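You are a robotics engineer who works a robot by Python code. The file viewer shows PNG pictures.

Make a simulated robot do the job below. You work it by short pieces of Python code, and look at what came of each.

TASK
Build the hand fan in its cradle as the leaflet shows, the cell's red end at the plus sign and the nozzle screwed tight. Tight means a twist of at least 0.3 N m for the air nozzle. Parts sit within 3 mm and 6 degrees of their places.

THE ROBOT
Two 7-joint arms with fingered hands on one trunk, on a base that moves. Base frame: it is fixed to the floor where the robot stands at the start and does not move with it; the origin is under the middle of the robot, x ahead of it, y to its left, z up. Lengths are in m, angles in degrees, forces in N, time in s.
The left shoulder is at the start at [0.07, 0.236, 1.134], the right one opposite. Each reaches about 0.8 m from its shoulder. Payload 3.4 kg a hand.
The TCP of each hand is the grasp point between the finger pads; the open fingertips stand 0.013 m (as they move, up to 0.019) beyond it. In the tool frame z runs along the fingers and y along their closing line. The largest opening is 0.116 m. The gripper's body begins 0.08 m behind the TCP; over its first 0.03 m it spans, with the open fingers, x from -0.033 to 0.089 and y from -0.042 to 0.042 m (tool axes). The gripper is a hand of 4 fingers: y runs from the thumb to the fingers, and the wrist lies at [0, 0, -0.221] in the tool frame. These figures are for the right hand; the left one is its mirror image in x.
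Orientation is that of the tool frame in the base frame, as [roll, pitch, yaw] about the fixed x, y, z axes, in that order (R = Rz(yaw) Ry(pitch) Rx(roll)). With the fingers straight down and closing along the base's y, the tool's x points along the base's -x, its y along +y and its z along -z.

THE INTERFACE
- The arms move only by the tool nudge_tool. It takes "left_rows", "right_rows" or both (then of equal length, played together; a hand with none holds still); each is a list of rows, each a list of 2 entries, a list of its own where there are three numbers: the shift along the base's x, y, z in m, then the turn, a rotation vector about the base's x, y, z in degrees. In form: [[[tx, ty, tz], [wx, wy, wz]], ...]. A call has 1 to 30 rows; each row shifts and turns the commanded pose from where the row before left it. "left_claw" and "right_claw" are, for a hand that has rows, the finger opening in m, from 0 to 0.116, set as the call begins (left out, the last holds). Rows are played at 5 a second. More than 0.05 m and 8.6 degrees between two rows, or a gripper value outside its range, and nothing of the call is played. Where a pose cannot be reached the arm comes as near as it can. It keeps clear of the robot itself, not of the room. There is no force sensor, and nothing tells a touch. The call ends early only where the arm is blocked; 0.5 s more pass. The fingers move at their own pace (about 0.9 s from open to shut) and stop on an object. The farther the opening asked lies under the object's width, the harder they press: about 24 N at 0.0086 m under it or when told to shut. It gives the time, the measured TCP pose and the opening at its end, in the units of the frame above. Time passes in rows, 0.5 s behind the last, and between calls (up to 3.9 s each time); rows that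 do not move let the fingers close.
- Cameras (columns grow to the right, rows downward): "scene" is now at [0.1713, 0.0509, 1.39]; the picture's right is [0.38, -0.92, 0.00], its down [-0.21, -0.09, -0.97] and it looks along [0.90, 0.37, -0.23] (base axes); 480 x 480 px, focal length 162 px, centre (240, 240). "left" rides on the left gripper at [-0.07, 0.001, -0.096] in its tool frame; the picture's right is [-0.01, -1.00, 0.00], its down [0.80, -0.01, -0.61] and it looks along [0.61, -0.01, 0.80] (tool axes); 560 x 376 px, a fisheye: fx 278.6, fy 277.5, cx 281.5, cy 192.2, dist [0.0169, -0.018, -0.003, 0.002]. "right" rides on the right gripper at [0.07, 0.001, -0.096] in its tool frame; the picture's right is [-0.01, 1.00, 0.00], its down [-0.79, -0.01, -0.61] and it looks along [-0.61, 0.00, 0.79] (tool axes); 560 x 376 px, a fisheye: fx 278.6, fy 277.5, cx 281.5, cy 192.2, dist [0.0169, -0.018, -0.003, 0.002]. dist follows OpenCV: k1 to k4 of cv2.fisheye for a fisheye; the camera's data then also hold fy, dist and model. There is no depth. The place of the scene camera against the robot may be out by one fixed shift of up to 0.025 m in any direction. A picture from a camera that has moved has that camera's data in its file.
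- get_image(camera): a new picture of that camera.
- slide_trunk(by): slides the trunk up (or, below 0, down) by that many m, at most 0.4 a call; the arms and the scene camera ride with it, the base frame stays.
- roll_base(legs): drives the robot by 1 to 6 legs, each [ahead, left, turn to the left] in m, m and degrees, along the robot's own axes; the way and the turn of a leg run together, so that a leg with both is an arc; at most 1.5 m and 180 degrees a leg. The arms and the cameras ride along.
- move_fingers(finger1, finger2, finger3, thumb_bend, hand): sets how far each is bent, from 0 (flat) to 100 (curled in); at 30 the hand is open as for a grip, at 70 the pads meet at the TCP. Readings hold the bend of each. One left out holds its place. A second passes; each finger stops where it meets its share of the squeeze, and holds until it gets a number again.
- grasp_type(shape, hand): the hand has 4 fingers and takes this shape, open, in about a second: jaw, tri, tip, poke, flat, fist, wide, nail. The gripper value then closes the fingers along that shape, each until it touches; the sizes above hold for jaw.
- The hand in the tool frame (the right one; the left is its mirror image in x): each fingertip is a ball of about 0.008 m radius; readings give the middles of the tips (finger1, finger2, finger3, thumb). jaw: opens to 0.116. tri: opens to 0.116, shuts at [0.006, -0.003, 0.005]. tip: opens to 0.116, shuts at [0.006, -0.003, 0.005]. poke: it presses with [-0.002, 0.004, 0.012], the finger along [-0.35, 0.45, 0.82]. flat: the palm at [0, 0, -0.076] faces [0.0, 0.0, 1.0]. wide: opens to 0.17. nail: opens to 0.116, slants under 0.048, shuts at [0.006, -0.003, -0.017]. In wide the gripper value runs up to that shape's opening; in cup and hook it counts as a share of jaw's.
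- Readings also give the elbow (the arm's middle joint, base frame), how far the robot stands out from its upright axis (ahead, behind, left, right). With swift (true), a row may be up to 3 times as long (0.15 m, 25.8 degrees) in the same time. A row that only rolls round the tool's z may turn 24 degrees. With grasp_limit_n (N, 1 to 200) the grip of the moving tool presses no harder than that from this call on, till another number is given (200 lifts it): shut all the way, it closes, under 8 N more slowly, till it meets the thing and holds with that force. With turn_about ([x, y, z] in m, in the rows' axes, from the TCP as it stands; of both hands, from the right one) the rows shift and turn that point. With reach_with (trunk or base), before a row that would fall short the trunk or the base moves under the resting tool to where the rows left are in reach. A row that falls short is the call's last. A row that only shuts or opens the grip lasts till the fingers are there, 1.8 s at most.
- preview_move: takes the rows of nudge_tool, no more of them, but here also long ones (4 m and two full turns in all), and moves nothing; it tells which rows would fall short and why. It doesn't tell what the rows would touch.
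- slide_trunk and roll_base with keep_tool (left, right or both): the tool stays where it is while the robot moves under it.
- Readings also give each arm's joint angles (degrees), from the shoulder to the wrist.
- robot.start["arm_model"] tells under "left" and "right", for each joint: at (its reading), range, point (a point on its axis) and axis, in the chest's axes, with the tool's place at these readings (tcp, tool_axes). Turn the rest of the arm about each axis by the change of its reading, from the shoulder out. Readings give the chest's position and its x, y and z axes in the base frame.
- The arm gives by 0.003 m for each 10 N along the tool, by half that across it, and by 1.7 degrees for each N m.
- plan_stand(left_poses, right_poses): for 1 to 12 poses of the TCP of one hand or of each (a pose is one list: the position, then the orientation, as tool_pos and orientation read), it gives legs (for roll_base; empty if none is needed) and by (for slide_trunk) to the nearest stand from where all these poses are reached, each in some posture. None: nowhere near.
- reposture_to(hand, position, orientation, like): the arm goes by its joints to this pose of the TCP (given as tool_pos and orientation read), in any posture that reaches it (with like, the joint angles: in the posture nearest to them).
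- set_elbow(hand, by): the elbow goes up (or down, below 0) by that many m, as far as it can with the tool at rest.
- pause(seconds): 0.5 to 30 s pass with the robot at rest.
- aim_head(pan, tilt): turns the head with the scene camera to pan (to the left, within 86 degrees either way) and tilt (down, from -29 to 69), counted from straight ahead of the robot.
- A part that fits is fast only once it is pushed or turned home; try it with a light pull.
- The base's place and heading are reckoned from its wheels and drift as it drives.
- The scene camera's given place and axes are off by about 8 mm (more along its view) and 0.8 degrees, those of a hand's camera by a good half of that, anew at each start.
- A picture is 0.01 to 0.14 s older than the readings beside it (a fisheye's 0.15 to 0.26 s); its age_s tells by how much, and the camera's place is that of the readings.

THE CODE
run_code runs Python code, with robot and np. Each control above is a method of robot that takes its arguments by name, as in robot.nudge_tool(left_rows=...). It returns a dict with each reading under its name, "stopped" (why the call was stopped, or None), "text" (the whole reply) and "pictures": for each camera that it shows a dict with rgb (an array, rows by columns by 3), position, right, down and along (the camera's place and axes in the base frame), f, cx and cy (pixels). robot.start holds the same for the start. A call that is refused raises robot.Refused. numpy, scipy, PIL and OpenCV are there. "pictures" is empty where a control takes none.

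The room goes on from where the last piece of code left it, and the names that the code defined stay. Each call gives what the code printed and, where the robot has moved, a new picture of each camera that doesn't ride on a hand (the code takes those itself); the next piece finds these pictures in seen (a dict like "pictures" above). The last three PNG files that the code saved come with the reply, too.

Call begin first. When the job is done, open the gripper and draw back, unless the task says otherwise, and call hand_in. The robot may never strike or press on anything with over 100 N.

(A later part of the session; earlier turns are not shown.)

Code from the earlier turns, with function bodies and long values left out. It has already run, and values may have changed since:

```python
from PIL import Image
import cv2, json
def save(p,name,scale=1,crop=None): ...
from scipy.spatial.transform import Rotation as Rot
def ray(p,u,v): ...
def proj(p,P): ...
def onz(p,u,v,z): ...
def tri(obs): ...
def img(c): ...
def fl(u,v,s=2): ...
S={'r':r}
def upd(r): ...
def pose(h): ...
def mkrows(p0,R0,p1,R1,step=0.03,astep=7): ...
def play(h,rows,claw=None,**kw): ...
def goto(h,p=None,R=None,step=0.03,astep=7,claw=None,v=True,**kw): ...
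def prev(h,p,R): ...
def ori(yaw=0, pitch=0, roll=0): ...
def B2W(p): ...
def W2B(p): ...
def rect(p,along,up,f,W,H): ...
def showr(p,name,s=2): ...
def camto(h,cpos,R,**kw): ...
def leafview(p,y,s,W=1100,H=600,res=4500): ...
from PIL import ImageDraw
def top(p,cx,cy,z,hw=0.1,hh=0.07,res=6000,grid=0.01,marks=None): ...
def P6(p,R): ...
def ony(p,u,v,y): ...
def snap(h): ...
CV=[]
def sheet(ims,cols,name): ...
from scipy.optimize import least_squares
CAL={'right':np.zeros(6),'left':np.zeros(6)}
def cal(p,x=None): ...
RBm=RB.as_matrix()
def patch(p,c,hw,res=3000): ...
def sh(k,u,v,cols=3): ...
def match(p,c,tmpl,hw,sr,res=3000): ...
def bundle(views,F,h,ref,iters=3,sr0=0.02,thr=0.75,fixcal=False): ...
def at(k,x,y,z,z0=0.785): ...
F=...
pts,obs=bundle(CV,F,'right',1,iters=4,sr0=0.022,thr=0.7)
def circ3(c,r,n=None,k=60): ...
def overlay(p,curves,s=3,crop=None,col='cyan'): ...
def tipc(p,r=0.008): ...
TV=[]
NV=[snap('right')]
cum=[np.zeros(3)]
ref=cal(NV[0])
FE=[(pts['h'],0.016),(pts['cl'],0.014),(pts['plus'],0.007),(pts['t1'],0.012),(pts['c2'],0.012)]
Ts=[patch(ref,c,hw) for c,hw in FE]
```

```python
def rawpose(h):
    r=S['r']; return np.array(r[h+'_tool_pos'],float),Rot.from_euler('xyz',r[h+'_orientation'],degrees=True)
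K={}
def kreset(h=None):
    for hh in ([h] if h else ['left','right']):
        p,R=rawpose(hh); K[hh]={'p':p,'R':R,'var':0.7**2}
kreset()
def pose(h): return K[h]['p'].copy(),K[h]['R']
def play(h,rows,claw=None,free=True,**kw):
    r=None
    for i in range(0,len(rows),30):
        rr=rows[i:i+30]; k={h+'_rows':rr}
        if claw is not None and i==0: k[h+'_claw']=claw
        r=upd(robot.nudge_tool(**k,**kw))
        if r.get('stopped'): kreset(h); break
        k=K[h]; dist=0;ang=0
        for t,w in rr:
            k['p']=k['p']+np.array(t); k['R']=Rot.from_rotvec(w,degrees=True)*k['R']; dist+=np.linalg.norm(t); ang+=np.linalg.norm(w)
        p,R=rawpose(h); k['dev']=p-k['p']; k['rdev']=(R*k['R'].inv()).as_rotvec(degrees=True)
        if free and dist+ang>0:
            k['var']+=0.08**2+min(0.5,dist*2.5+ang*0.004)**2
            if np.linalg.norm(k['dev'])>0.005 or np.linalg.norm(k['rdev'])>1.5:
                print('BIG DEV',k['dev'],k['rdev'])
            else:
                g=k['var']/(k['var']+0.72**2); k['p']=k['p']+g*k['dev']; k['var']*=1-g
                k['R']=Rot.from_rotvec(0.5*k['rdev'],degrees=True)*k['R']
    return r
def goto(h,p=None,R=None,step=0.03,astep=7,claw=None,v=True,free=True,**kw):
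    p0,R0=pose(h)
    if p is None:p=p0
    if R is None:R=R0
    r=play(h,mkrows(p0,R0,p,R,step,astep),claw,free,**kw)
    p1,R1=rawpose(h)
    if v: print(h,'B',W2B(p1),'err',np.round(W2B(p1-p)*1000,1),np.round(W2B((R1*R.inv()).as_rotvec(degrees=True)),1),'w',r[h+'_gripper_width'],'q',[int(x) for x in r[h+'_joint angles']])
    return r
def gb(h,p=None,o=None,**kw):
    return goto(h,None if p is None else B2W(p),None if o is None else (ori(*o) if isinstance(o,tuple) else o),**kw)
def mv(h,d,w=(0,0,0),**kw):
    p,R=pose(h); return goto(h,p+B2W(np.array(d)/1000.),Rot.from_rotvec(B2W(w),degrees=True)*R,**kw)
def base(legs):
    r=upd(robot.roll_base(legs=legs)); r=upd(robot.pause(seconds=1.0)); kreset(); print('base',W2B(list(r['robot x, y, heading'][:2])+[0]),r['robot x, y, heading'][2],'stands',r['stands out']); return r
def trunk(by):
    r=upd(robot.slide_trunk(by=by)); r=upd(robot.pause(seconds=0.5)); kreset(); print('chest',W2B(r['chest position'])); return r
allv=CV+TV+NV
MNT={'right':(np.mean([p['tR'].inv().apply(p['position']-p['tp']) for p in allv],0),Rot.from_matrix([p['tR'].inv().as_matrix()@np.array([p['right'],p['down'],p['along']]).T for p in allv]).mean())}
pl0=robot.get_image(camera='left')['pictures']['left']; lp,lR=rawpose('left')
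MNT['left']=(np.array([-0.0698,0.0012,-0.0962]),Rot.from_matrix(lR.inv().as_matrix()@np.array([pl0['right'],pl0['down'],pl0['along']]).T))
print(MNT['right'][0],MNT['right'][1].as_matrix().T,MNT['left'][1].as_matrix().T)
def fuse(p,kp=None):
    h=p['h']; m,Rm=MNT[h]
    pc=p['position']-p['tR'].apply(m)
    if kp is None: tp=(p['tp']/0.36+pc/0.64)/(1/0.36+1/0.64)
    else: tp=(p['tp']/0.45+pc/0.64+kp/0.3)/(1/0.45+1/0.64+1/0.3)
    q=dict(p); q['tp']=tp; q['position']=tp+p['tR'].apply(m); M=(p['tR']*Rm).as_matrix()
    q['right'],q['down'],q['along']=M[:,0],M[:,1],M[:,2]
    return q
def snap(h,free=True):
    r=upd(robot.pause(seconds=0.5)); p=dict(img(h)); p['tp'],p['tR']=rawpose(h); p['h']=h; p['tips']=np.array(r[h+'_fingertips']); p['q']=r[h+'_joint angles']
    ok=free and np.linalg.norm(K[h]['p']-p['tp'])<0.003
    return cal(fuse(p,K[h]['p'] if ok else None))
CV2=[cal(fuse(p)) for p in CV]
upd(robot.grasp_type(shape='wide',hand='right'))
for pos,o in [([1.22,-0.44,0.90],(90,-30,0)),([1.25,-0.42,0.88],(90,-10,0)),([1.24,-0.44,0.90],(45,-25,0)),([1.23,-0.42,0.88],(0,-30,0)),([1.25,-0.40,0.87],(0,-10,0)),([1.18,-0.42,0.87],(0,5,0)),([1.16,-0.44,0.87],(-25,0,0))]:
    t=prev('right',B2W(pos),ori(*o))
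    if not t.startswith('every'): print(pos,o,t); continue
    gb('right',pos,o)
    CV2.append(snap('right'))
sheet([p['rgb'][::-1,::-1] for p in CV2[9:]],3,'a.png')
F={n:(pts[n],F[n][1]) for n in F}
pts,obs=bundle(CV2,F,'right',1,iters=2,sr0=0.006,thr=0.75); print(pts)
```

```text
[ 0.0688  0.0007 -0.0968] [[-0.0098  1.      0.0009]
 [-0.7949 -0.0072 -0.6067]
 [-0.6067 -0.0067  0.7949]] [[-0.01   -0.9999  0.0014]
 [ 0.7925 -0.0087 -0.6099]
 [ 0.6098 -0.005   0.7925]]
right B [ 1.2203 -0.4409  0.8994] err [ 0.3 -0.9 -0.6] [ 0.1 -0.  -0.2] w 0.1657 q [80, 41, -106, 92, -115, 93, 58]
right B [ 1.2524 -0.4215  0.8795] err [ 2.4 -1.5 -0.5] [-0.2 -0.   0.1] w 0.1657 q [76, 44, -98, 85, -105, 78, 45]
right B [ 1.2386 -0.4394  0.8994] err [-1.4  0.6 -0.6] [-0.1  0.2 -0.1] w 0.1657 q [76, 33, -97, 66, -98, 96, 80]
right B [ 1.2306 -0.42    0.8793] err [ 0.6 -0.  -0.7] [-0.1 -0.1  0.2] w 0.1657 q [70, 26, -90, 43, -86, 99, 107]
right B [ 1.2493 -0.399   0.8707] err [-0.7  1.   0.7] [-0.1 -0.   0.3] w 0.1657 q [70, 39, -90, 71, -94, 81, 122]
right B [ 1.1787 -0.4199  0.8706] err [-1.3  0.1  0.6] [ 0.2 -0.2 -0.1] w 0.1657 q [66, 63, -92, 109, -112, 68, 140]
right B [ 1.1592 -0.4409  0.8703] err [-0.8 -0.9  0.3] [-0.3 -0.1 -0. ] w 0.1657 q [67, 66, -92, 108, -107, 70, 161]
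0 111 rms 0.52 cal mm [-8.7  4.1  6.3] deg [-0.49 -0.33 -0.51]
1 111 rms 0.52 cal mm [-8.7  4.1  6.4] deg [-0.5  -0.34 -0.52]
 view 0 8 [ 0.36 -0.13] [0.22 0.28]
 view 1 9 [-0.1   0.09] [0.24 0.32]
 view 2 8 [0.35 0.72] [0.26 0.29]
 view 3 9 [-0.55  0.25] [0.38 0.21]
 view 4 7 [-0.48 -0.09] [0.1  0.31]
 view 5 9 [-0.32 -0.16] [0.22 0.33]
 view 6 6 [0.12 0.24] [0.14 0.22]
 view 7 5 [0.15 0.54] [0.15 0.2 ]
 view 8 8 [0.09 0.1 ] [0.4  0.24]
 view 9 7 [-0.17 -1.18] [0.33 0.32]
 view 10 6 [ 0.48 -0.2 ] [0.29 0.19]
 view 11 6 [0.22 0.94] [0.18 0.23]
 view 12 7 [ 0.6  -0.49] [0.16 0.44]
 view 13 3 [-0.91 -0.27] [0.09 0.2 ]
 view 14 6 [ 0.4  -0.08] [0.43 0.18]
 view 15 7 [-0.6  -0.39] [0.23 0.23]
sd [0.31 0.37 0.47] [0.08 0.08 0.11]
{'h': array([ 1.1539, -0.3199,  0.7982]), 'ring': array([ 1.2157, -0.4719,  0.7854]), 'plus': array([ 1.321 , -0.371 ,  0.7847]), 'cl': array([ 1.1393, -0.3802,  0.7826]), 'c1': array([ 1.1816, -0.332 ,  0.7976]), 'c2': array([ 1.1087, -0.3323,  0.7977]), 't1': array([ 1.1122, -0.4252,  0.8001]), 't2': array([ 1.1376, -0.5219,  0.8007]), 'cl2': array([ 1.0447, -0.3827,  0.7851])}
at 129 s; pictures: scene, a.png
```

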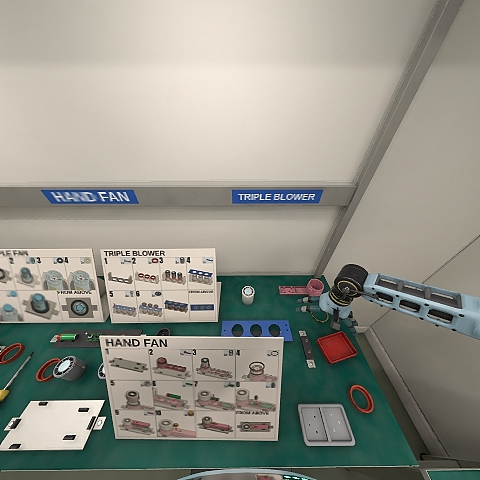

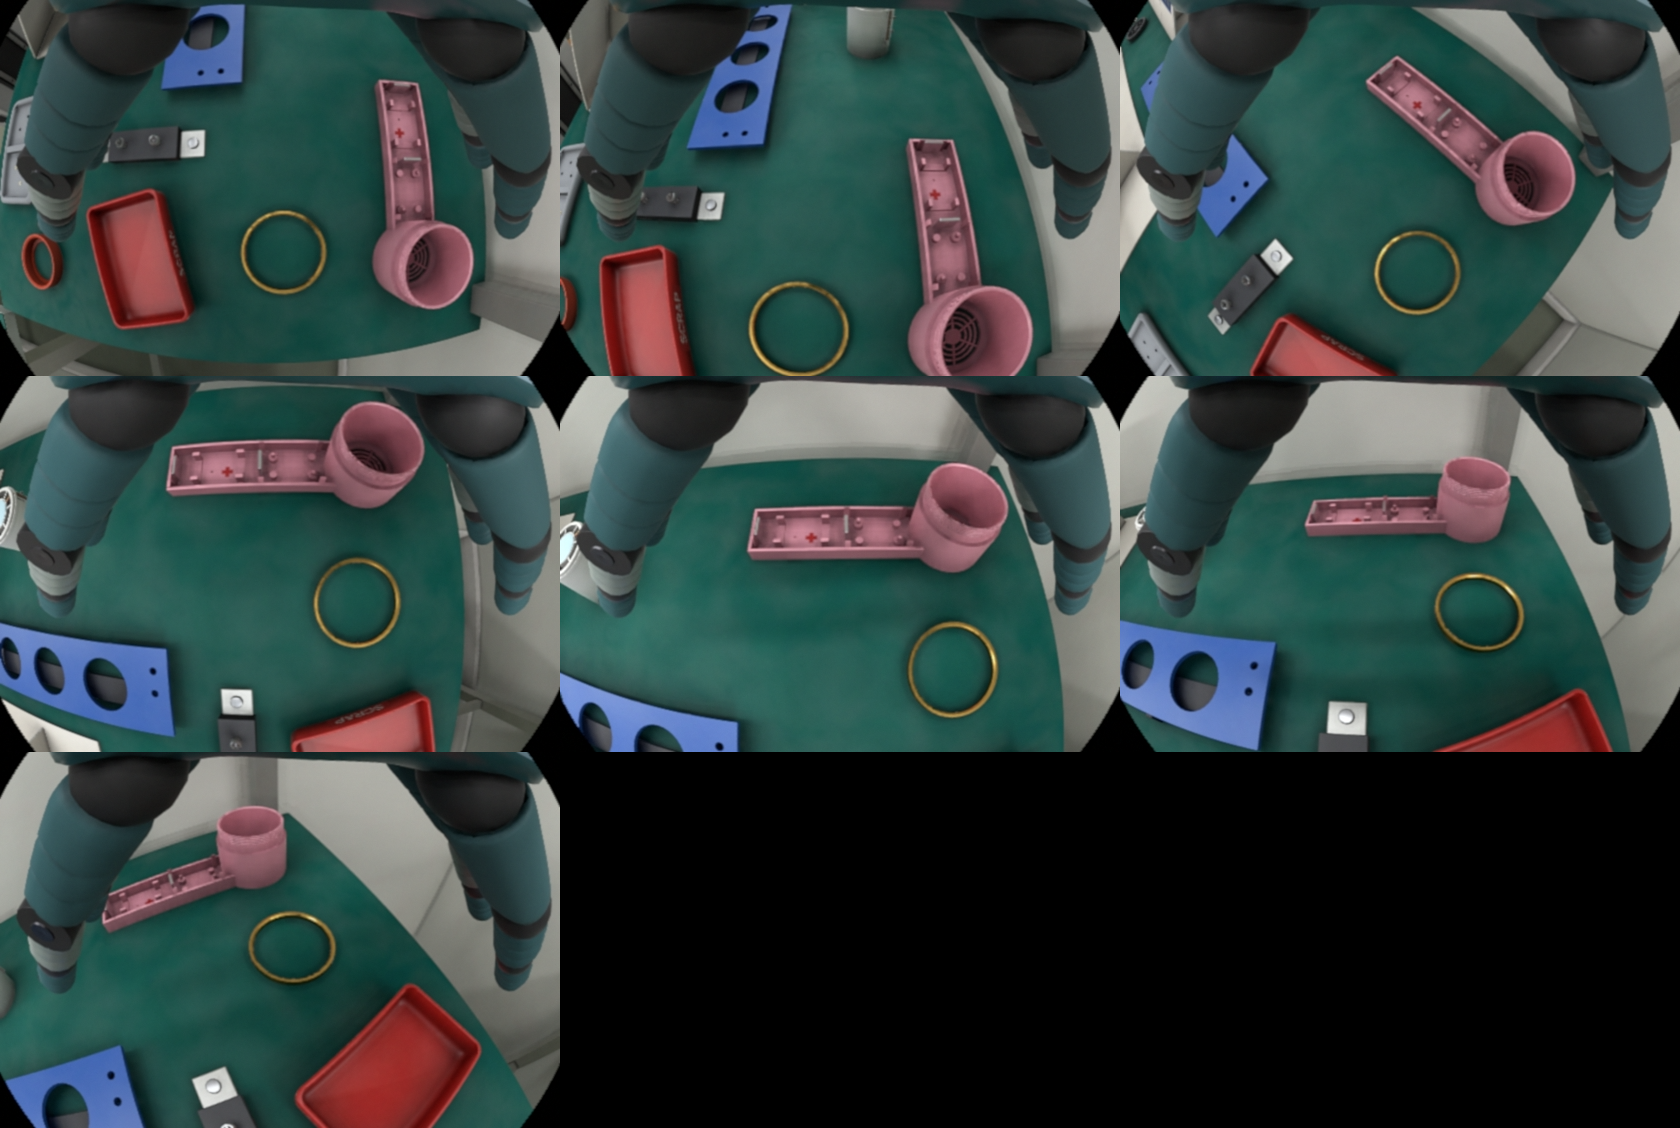

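```python
CV2=[cal(p) for p in CV2]
sheet([top(CV2[k],1.33,-0.425,z,0.12,0.05,6000,0.01) for k,z in [(12,0.797),(13,0.797)]],1,'a.png')
sheet([top(CV2[k],1.33,-0.425,z,0.12,0.05,6000,0.01) for k,z in [(10,0.797),(9,0.797)]],1,'b.png')
def view(p,c,f=1500,W=800,H=600):
    q=rect(p,B2W(c)-p['position'],[0,0,1],f,W,H); return q
def vdraw(q,curves):
    im=Image.fromarray(q['rgb']); d=ImageDraw.Draw(im)
    for c in curves:
        cc='cyan'
        if isinstance(c,tuple): c,cc=c
        uv=proj(q,np.asarray(c)@RBm.T)-0.5
        d.line([tuple(x) for x in uv],fill=cc)
    return im
sheet([view(CV2[k],[1.325,-0.48,0.81])['rgb'] for k in (10,13,14,15)],2,'c.png')
```

```text
at 129 s; pictures: a.png, b.png, c.png
```

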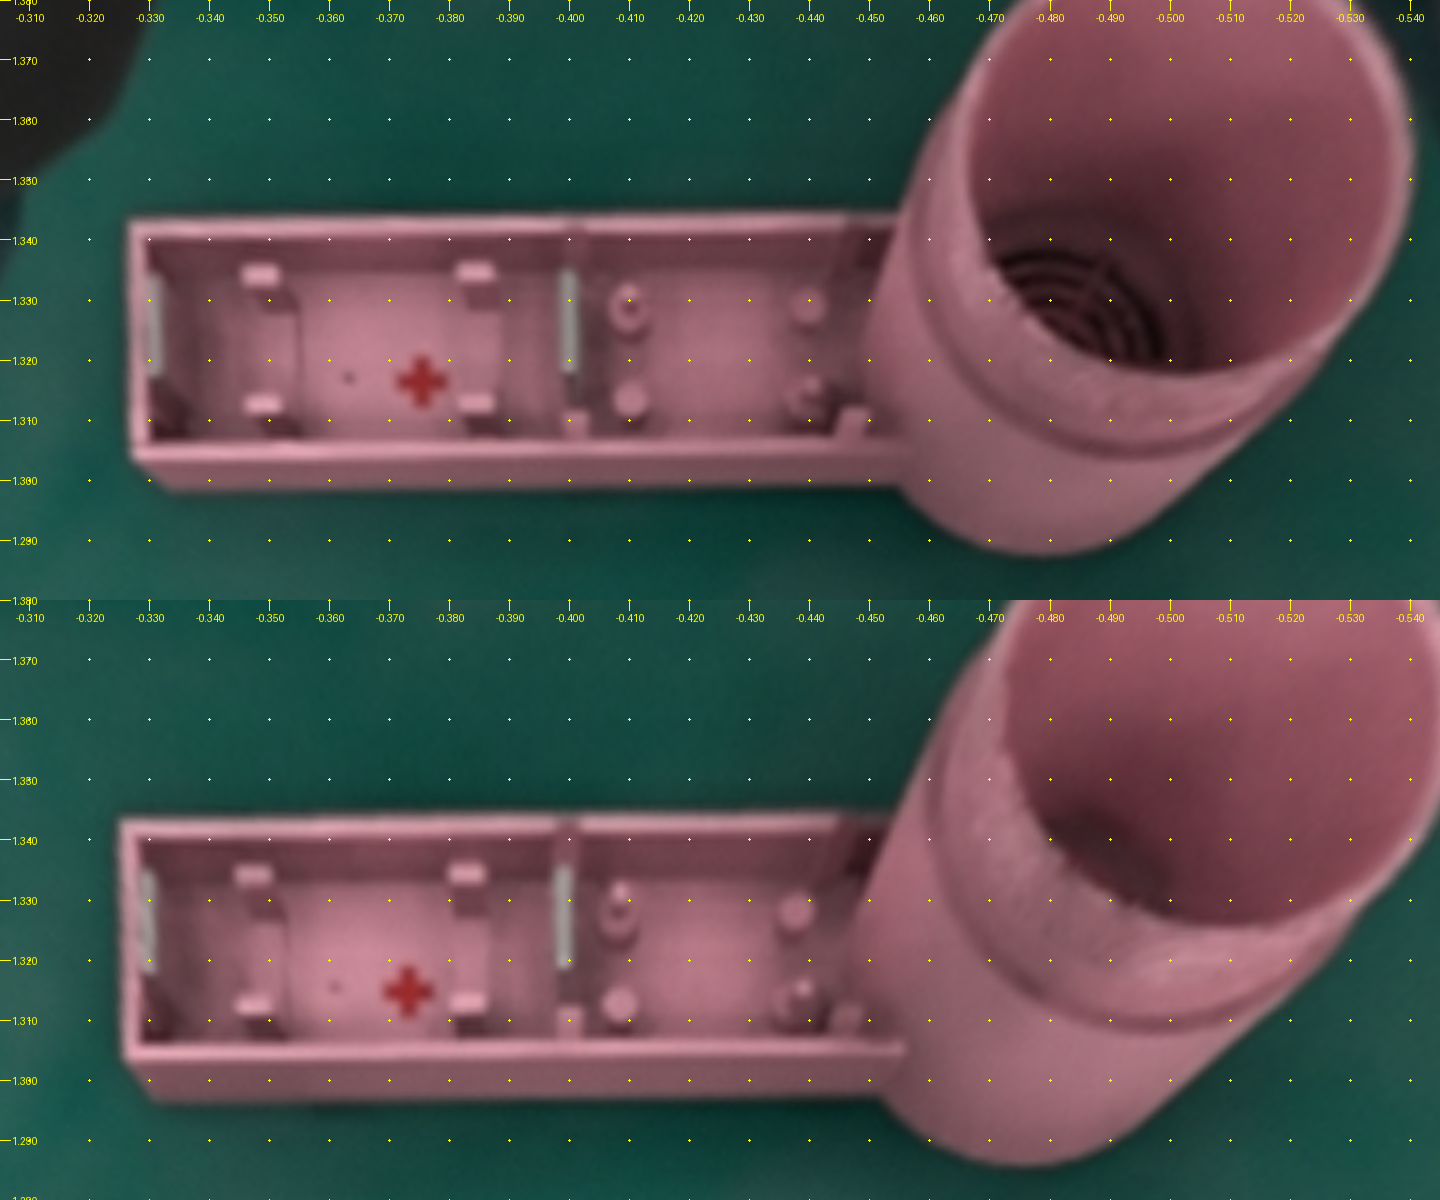

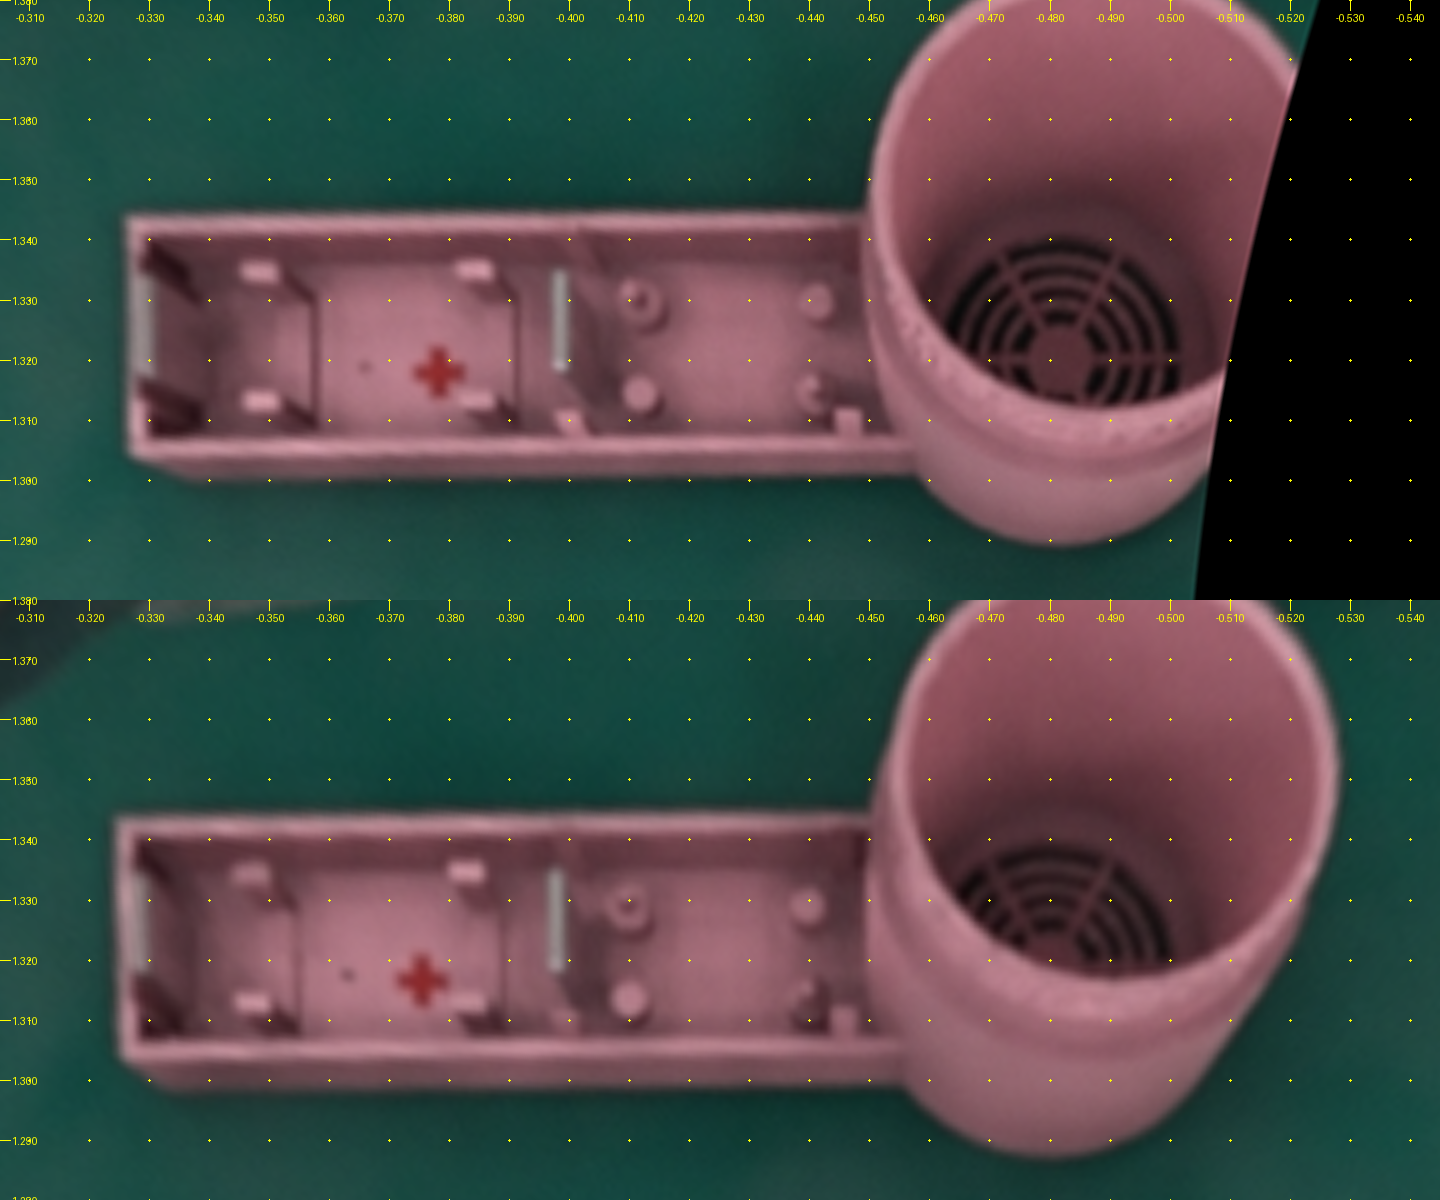

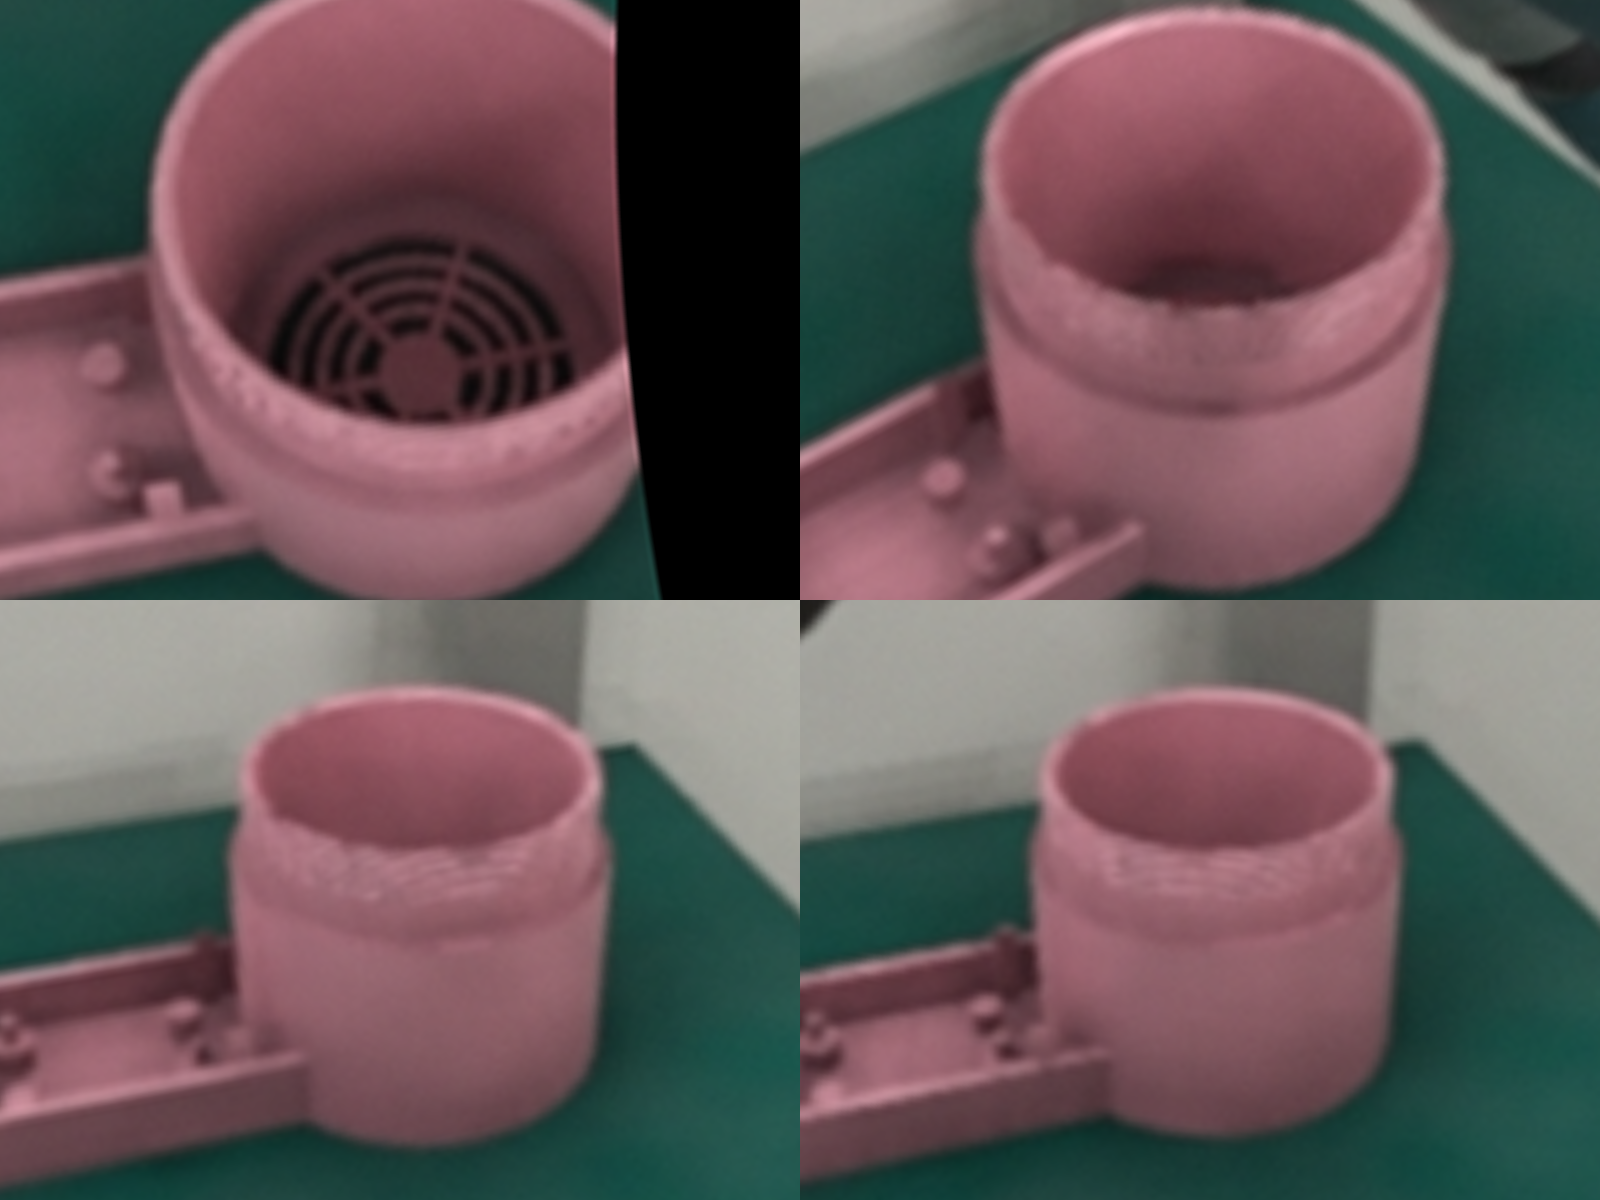

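```python
from scipy.ndimage import map_coordinates, gaussian_filter1d
TT=np.linspace(0,2*np.pi,48,endpoint=False)
def ring3(x,y,z,r,closed=False):
    t=np.append(TT,0) if closed else TT
    return np.stack([x+r*np.cos(t),y+r*np.sin(t),np.full(len(t),z)],-1)
def cyl(x,y,z0,z1,r,r1=None): return np.vstack([ring3(x,y,z0,r),ring3(x,y,z1,r if r1 is None else r1)])
def box(x0,x1,y0,y1,z0,z1): return np.array([[x,y,z] for x in(x0,x1) for y in(y0,y1) for z in(z0,z1)],float)
def seg(a,b,n=12): return np.linspace(a,b,n)
def place(P,q):
    R=Rot.from_euler('z',q.get('yaw',0),degrees=True)
    if 'rx' in q or 'ry' in q: R=Rot.from_rotvec([q.get('rx',0),q.get('ry',0),0],degrees=True)*R
    return R.apply(P)+np.array([q['x'],q['y'],q['z']])
# model(q)-> (list of convex solids, list of curves) in local frame
def geom(model,q):
    sol,cur=model(q); return [place(s,q)@RBm.T for s in sol],[place(c,q)@RBm.T for c in cur]
def samples(p,sol,cur,sp=3.0):
    out=[]; hulls=[];uvs=[]
    for s in sol:
        uv=proj(p,s); uvs.append(uv)
    def dense(G,i,j):
        L=np.linalg.norm(proj(p,G[i])-proj(p,G[j])); n=max(1,int(L/sp)); w=(np.arange(n)+0.5)/n
        X=G[i]*(1-w[:,None])+G[j]*w[:,None]; uv=proj(p,X); t=proj(p,X+(G[j]-G[i])*0.01)-uv; t/=np.linalg.norm(t,axis=1,keepdims=True)+1e-12
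        return w,uv,np.stack([t[:,1],-t[:,0]],-1)
    H=[]
    for s in sol:
        d=s-p['position']; a=d.mean(0); a/=np.linalg.norm(a); M=np.array([p['right'],p['down']]); e1=p['right']-a*(a@p['right']); e1/=np.linalg.norm(e1); e2=np.cross(a,e1)
        xy=np.stack([d@e1,d@e2],-1)/(d@a)[:,None]
        idx=cv2.convexHull((xy*1000).astype(np.float32),returnPoints=False)[:,0]
        E=[(idx[k],idx[(k+1)%len(idx)])+dense(s,idx[k],idx[(k+1)%len(idx)]) for k in range(len(idx))]
        H.append(E); hulls.append(np.vstack([e[3] for e in E]).astype(np.float32))
    for si,E in enumerate(H):
        for i,j,w,uv,n in E:
            for k in range(len(w)):
                if any(cv2.pointPolygonTest(hulls[o],(float(uv[k,0]),float(uv[k,1])),True)>-1.0 for o in range(len(sol)) if o!=si): continue
                out.append((si,i,j,w[k],uv[k],n[k]))
    for ci,c in enumerate(cur):
        for i in range(len(c)-1):
            w,uv,n=dense(c,i,i+1)
            for k in range(len(w)): out.append((len(sol)+ci,i,i+1,w[k],uv[k],n[k]))
    return out
def edges(p,sm,sr,chan=None,gmin=6):
    im=np.asarray(p['rgb']).astype(np.float32)
    im=im if chan is None else chan(im)[...,None]
    uv=np.array([s[4] for s in sm]); n=np.array([s[5] for s in sm]); t=np.arange(-sr-1,sr+1.01,0.25)
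    Pp=uv[:,None,:]+t[None,:,None]*n[:,None,:]-0.5
    pr=np.stack([map_coordinates(im[...,c],[Pp[...,1],Pp[...,0]],order=1,mode='nearest') for c in range(im.shape[2])],-1)
    g=np.linalg.norm(gaussian_filter1d(pr,2.0,axis=1,order=1),axis=-1)*4
    gw=g*np.exp(-0.5*(t/(sr*1.0))**2); gw[:,:4]=0; gw[:,-4:]=0
    k=gw.argmax(1); ii=np.arange(len(k))
    for it in range(4):
        k=np.clip(k,1,len(t)-2); k=k+(g[ii,k+1]>g[ii,k]).astype(int)-((g[ii,k-1]>g[ii,k])&(g[ii,k+1]<=g[ii,k])).astype(int)
    k=np.clip(k,1,len(t)-2)
    den=g[ii,k-1]-2*g[ii,k]+g[ii,k+1]; dk=np.clip(0.5*(g[ii,k-1]-g[ii,k+1])/np.where(den<-1e-6,den,-1e-6),-1,1)
    off=t[k]+dk*0.25
    H_,W_=im.shape[:2]
    ok=(g[ii,k]>gmin)&(np.abs(off)<sr+0.3)&(uv[:,0]>4)&(uv[:,0]<W_-4)&(uv[:,1]>4)&(uv[:,1]<H_-4)
    return uv+n*off[:,None],n,ok
def fingermask(p,uv,pad=0.002):
    # rays that pass a finger (tip ball and link toward the palm) of the camera's own hand
    if 'tips' not in p: return np.zeros(len(uv),bool)
    d=ray(p,uv[:,0],uv[:,1]); m=np.zeros(len(uv),bool)
    for t in p['tips']:
        s=np.sign(t[1]); y=abs(t[1])
        kn=np.array([t[0],s*max(y+0.008,min(y+0.035,0.06)),t[2]-0.035]) ; ba=np.array([t[0],s*0.035,-0.08])
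        ch=np.vstack([np.linspace(t,kn,8),np.linspace(kn,ba,8)]); rr=np.linspace(0.008,0.013,16)+pad
        W=p['tp']+p['tR'].apply(ch)-p['position']
        dist=np.linalg.norm(np.cross(d[:,None,:],W[None]),axis=-1)
        m|=(dist<rr).any(1)
    return m
def fit(views,model,q,free,srs=(6,3,2,1.5),chan=None,gmin=6,v=True,fm=True,keep=None):
    q=dict(q)
    sc=np.array([1.0 if k in('yaw','rx','ry') else 0.001 for k in free])
    for sr in srs:
        sol,cur=geom(model,q); offs=np.cumsum([0]+[len(g) for g in sol+cur]); D=[]
        for p in views:
            sm=samples(p,sol,cur); tg,n,ok=edges(p,sm,sr,chan,gmin)
            if fm: ok&=~fingermask(p,tg)
            I=np.array([offs[s[0]]+s[1] for s in sm]);J=np.array([offs[s[0]]+s[2] for s in sm]);w=np.array([s[3] for s in sm])
            if keep is not None: ok&=keep(p,tg,np.vstack(sol+cur)[I]@RBm)
            D.append((p,I[ok],J[ok],w[ok,None],tg[ok],n[ok]))
        q0=dict(q)
        def res(x):
            qq=dict(q0); qq.update({k:q0[k]+x[i]*sc[i] for i,k in enumerate(free)})
            s_,c_=geom(model,qq); G=np.vstack(s_+c_)
            return np.concatenate([((proj(p,G[I]*(1-w)+G[J]*w)-tg)*n).sum(1) for p,I,J,w,tg,n in D]+[x*0.02])
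        s=least_squares(res,np.zeros(len(free)),loss='cauchy',f_scale=max(0.5,sr/4),diff_step=None)
        q.update({k:q0[k]+s.x[i]*sc[i] for i,k in enumerate(free)})
    e=s.fun[:-len(free)]
    if v:
        C=np.linalg.pinv(s.jac.T@s.jac)*0.5**2
        print('fit n',len(e),'med|e|',np.median(np.abs(e)).round(2),' '.join('%s=%.4f(%.2f)'%(k,q[k],np.sqrt(C[i,i])) for i,k in enumerate(free)))
    return q
def show(views,model,q,name=None,c=None,f=1300,W=800,H=560,cols=2,extra=[]):
    ims=[]
    sol,cur=geom(model,q)
    cc=np.vstack(sol+cur); cc=(cc.min(0)+cc.max(0))/2 if c is None else B2W(c)
    for p in views:
        al=cc-p['position']; up=[0,0,1] if abs(al[2])/np.linalg.norm(al)<0.95 else B2W([1,0,0])
        v=rect(p,al,up,f,W,H); im=Image.fromarray(v['rgb']); d=ImageDraw.Draw(im)
        sm=samples(p,sol,cur,2.0); uv=np.array([s[4] for s in sm]); U=proj(v,p['position']+ray(p,uv[:,0],uv[:,1]))-0.5
        for u in U: d.rectangle([u[0]-0.5,u[1]-0.5,u[0]+0.5,u[1]+0.5],fill='cyan')
        for e in extra:
            U=proj(v,np.asarray(e)@RBm.T)-0.5; d.line([tuple(x) for x in U],fill='yellow')
        ims.append(im)
    if name: sheet(ims,cols,name)
    return ims
# shell: local origin at head centre bottom, +x toward handle
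def shell(q):
    return [cyl(0,0,0,q['h1'],q['R']),cyl(0,0,q['h1'],q['h2'],q['rn']),box(0.02,q['L'],-q['w'],q['w'],0,q['hh'])],[ring3(0,0,q['h2'],q['ri'],True)]
qs=dict(x=1.3245,y=-0.483,z=0.781,yaw=90.5,R=0.034,h1=0.044,h2=0.058,rn=0.031,ri=0.029,L=0.157,w=0.02,hh=0.016)
VS=[CV2[k] for k in (2,4,5,9,10,11,12,13,14,15)]
qs=fit(VS,shell,qs,['x','y','z','yaw','R','h1','h2','rn','ri','L','w','hh'],srs=(6,4,3,2,1.5))
show([CV2[k] for k in (10,12,14,15)],shell,qs,'a.png',f=800)
```

```text
fit n 2091 med|e| 0.4 x=1.3261(0.06) y=-0.4836(0.05) z=0.7803(0.13) yaw=90.4946(0.04) R=0.0332(0.06) h1=0.0403(0.48) h2=0.0573(0.13) rn=0.0295(0.08) ri=0.0293(0.04) L=0.1587(0.13) w=0.0199(0.06) hh=0.0149(0.19)
at 129 s; pictures: a.png
```

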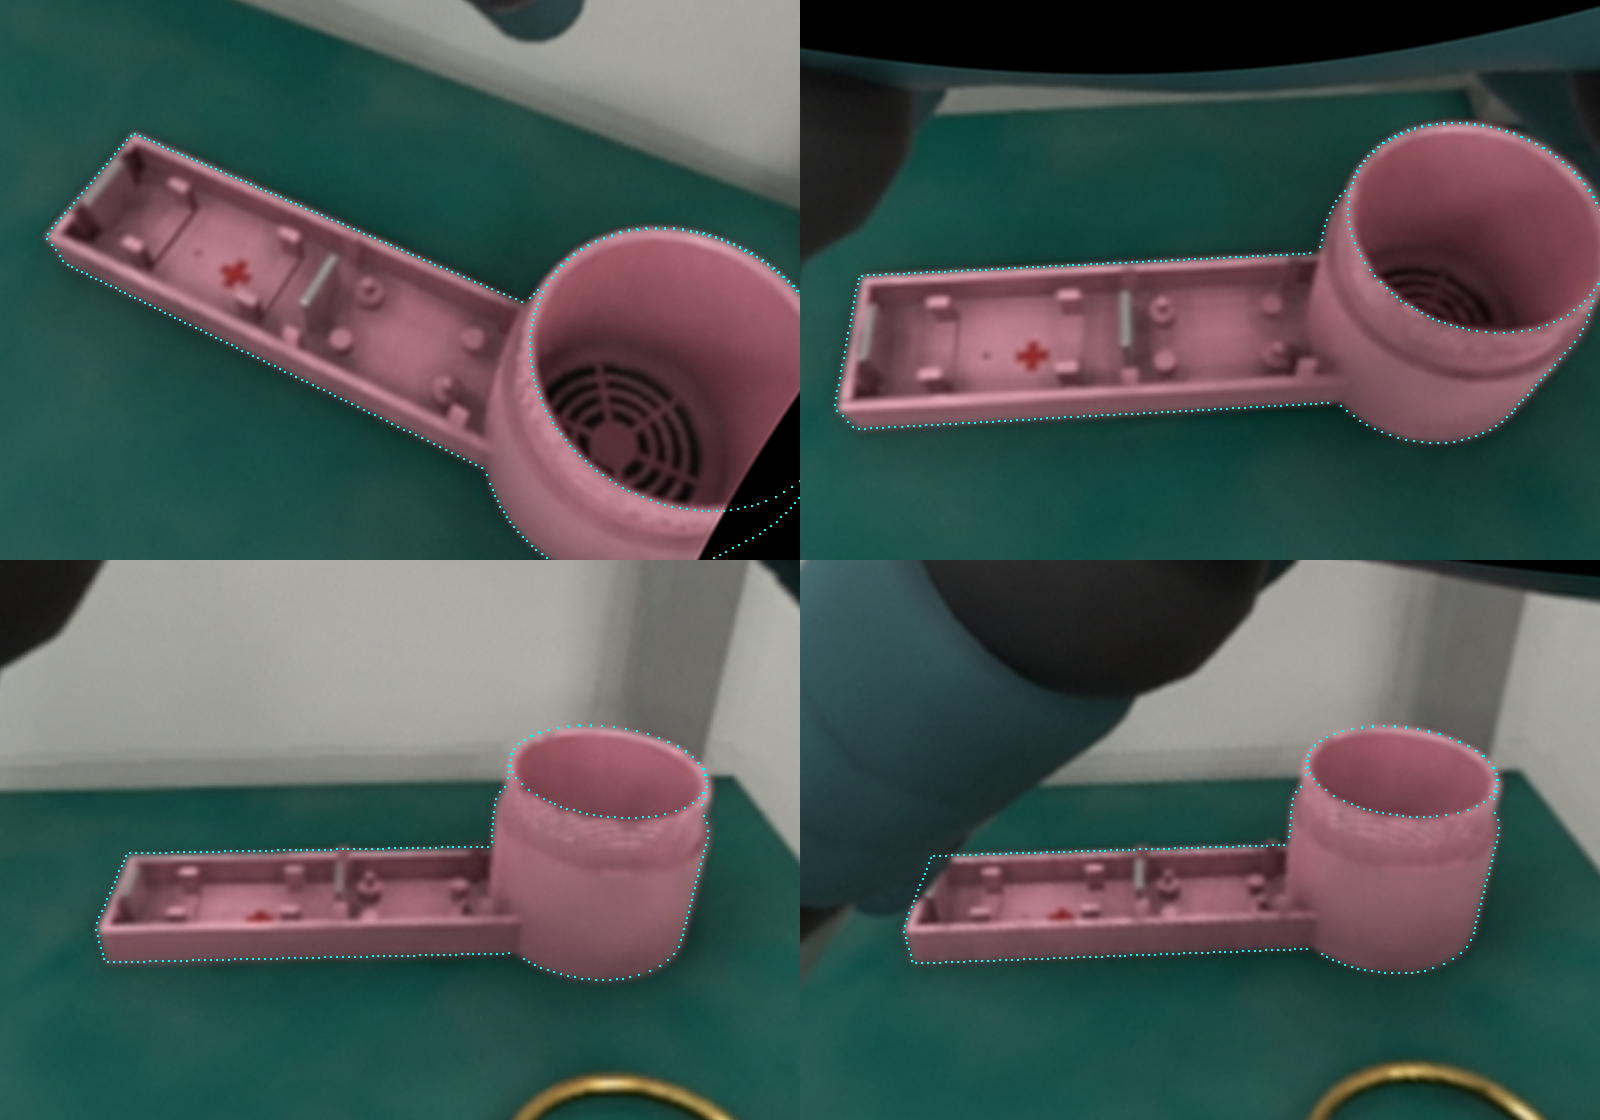

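```python
def shell(q):
    return [cyl(0,0,0,q['h1'],q['R']),cyl(0,0,q['h1'],q['h2'],q['rn']),box(0.02,q['L'],-q['w'],q['w'],0,q['hh'])],[]
qs.update(rn=0.0305,h1=0.042)
qs=fit(VS,shell,qs,['x','y','z','yaw','R','h1','h2','rn','L','w','hh'],srs=(2,1.5,1.5))
def gring(q): return [cyl(0,0,0,q['h'],q['R'])],[]
qr=fit(CV2,gring,dict(x=1.2157,y=-0.4719,z=0.780,h=0.004,R=0.035),['x','y','z','h','R'],srs=(2,1.5,1.5))
sheet([top(CV2[10],qs['x'],qs['y'],qs['z']+qs['h2'],0.045,0.045,8000,0.01,marks=[(qs['x'],qs['y'],0.0275),(qs['x'],qs['y'],0.0305)]),top(CV2[13],qr['x'],qr['y'],qr['z']+0.003,0.045,0.045,8000,0.01,marks=[(qr['x'],qr['y'],0.031),(qr['x'],qr['y'],qr['R'])])]+show([CV2[14],CV2[15]],gring,qr,f=1600,W=720,H=500),2,'a.png')
g=place(np.array([[0.066,0,0.014]]),qs)[0]; print(g)
for yaw in (90.5,):
    print(prev('right',B2W(g+[0,0,0.08]),ori(yaw)))
    print(prev('right',B2W(g),ori(yaw)))
```

```text
fit n 1578 med|e| 0.34 x=1.3260(0.08) y=-0.4835(0.05) z=0.7804(0.13) yaw=90.4540(0.04) R=0.0332(0.07) h1=0.0399(0.64) h2=0.0562(0.19) rn=0.0303(0.10) L=0.1585(0.14) w=0.0199(0.06) hh=0.0149(0.19)
fit n 856 med|e| 0.34 x=1.2178(0.04) y=-0.4732(0.04) z=0.7854(0.26) h=-0.0001(0.35) R=0.0340(0.04)
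[ 1.3254 -0.4175  0.7944]
every row is in reach
right fingertips at the last pose, as now bent (base frame): [[1.276, -0.284, 0.887], [1.271, -0.246, 0.886], [1.455, -0.222, 0.886], [1.459, -0.26, 0.885]]
every row is in reach
right fingertips at the last pose, as now bent (base frame): [[1.276, -0.284, 0.807], [1.271, -0.246, 0.807], [1.455, -0.222, 0.807], [1.459, -0.26, 0.806]]
at 129 s; pictures: scene, a.png
```

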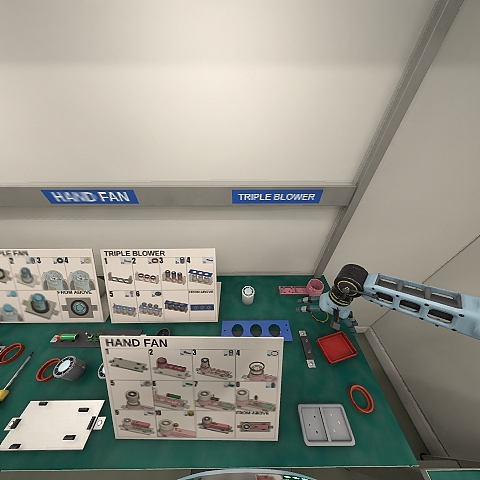

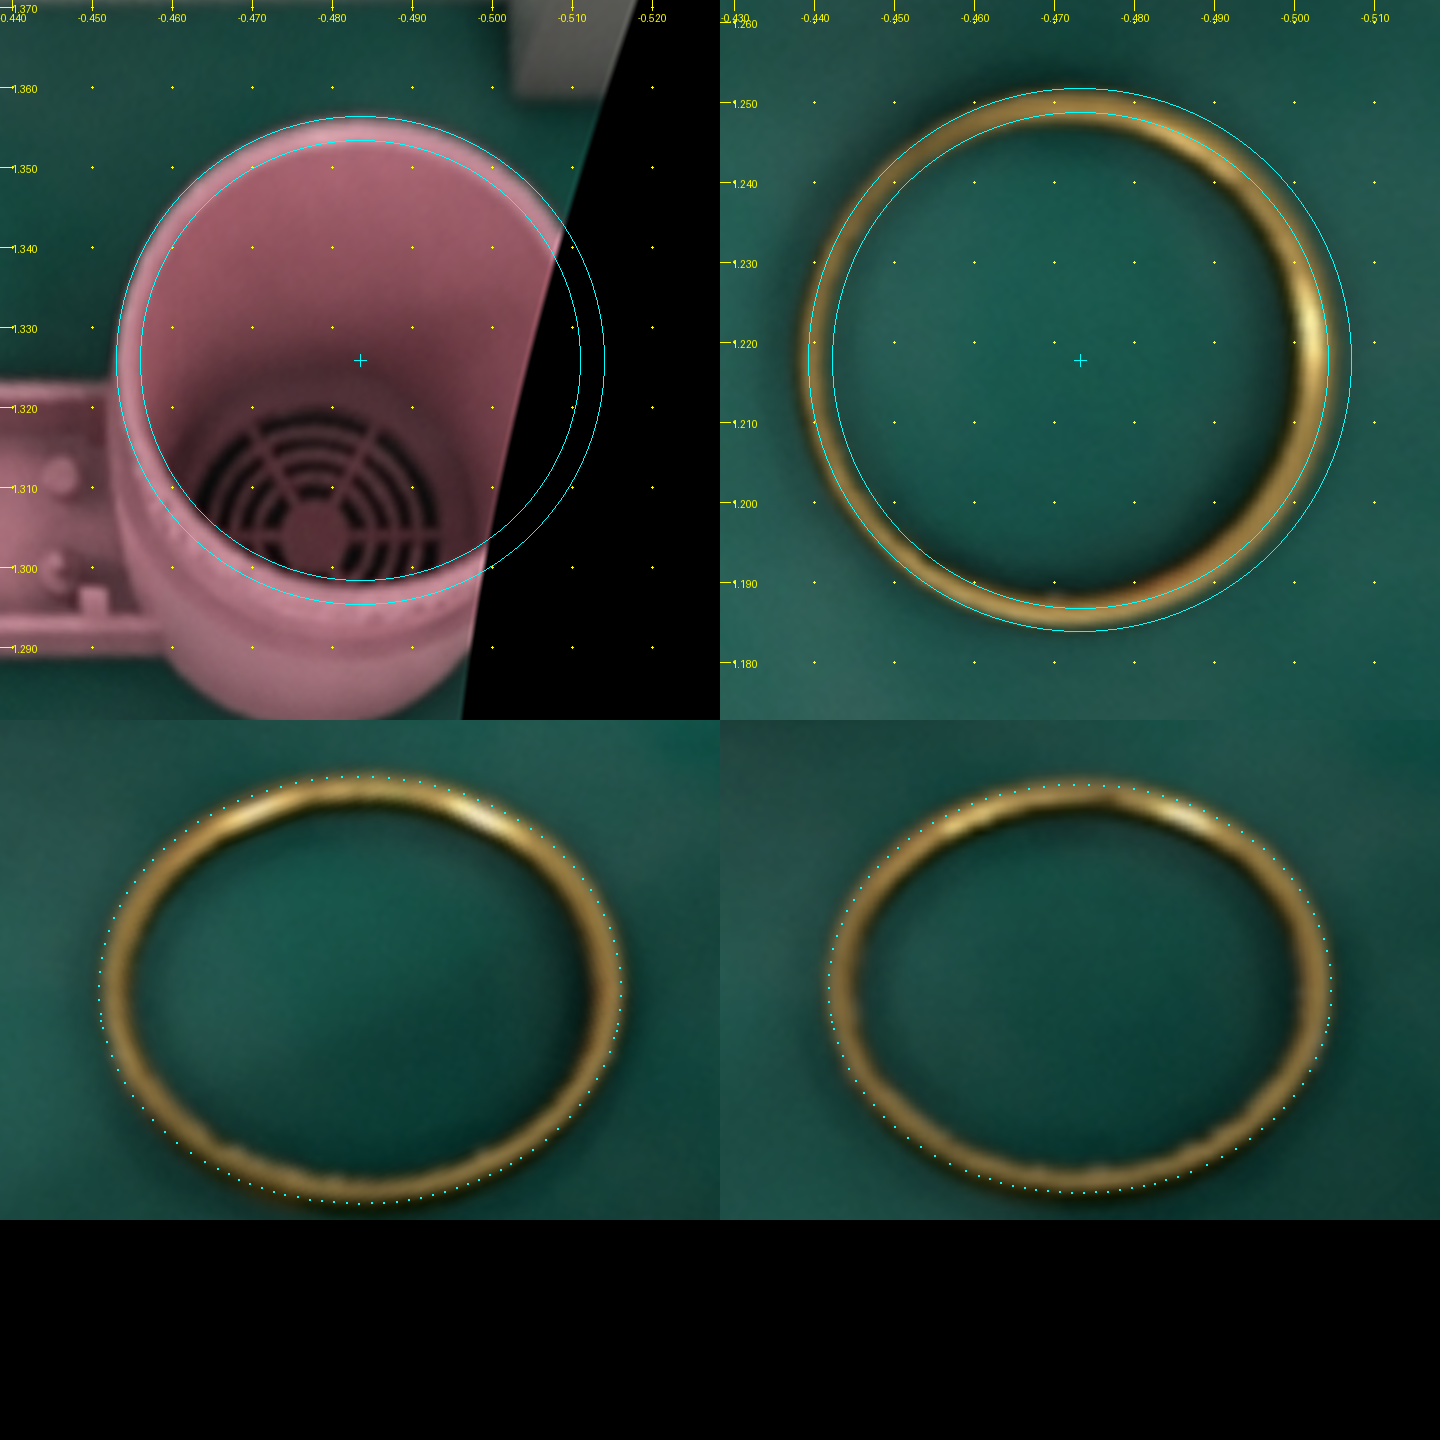

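```python
gb('right',[1.20,-0.43,0.92],(30,0))
upd(robot.grasp_type(shape='jaw',hand='right'))
gb('right',[1.26,-0.42,0.90],(90.5,0),claw=0.058)
gb('right',g+[0,0,0.07],(90.5,0))
pa=snap('right')
q1=fit([pa],shell,qs,['x','y','yaw'],srs=(4,2,1.5))
gb('right',g+[0,0,0.025],(90.5,0),step=0.015)
pb=snap('right')
q2=fit([pb],shell,qs,['x','y','yaw'],srs=(4,2,1.5))
def cb(c): return c@RBm.T
sheet([overlay(p,tipc(p),2) for p in (pa,pb)],1,'a.png')
```

```text
right B [ 1.1988 -0.4304  0.9202] err [-1.2 -0.4  0.2] [ 0.1  0.3 -0. ] w 0.1657 q [75, 61, -92, 103, -100, 77, 103]
right B [ 1.2593 -0.4206  0.9006] err [-0.7 -0.6  0.6] [-0.1  0.2 -0. ] w 0.0571 q [74, 49, -92, 84, -98, 75, 36]
right B [ 1.3242 -0.4187  0.8649] err [-1.2 -1.2  0.5] [-0.   0.1 -0.1] w 0.0576 q [72, 32, -90, 55, -96, 72, 23]
fit n 50 med|e| 0.87 x=1.3366(0.66) y=-0.4815(0.42) yaw=96.5626(0.35)
BIG DEV [0.0032 0.0015 0.0215] [ 1.8616 -3.5961 -0.7461]
right B [ 1.3288 -0.4164  0.8409] err [ 3.3  1.1 21.5] [ 1.4 -3.8 -0.7] w 0.0571 q [68, 31, -90, 51, -97, 66, 22]
STOPPED: stopped (right hand): the arm was blocked; the commanded pose is now the measured one
fit n 15 med|e| 0.8 x=1.3307(1.88) y=-0.4826(0.52) yaw=92.8862(1.19)
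at 138 s; pictures: scene, a.png
```

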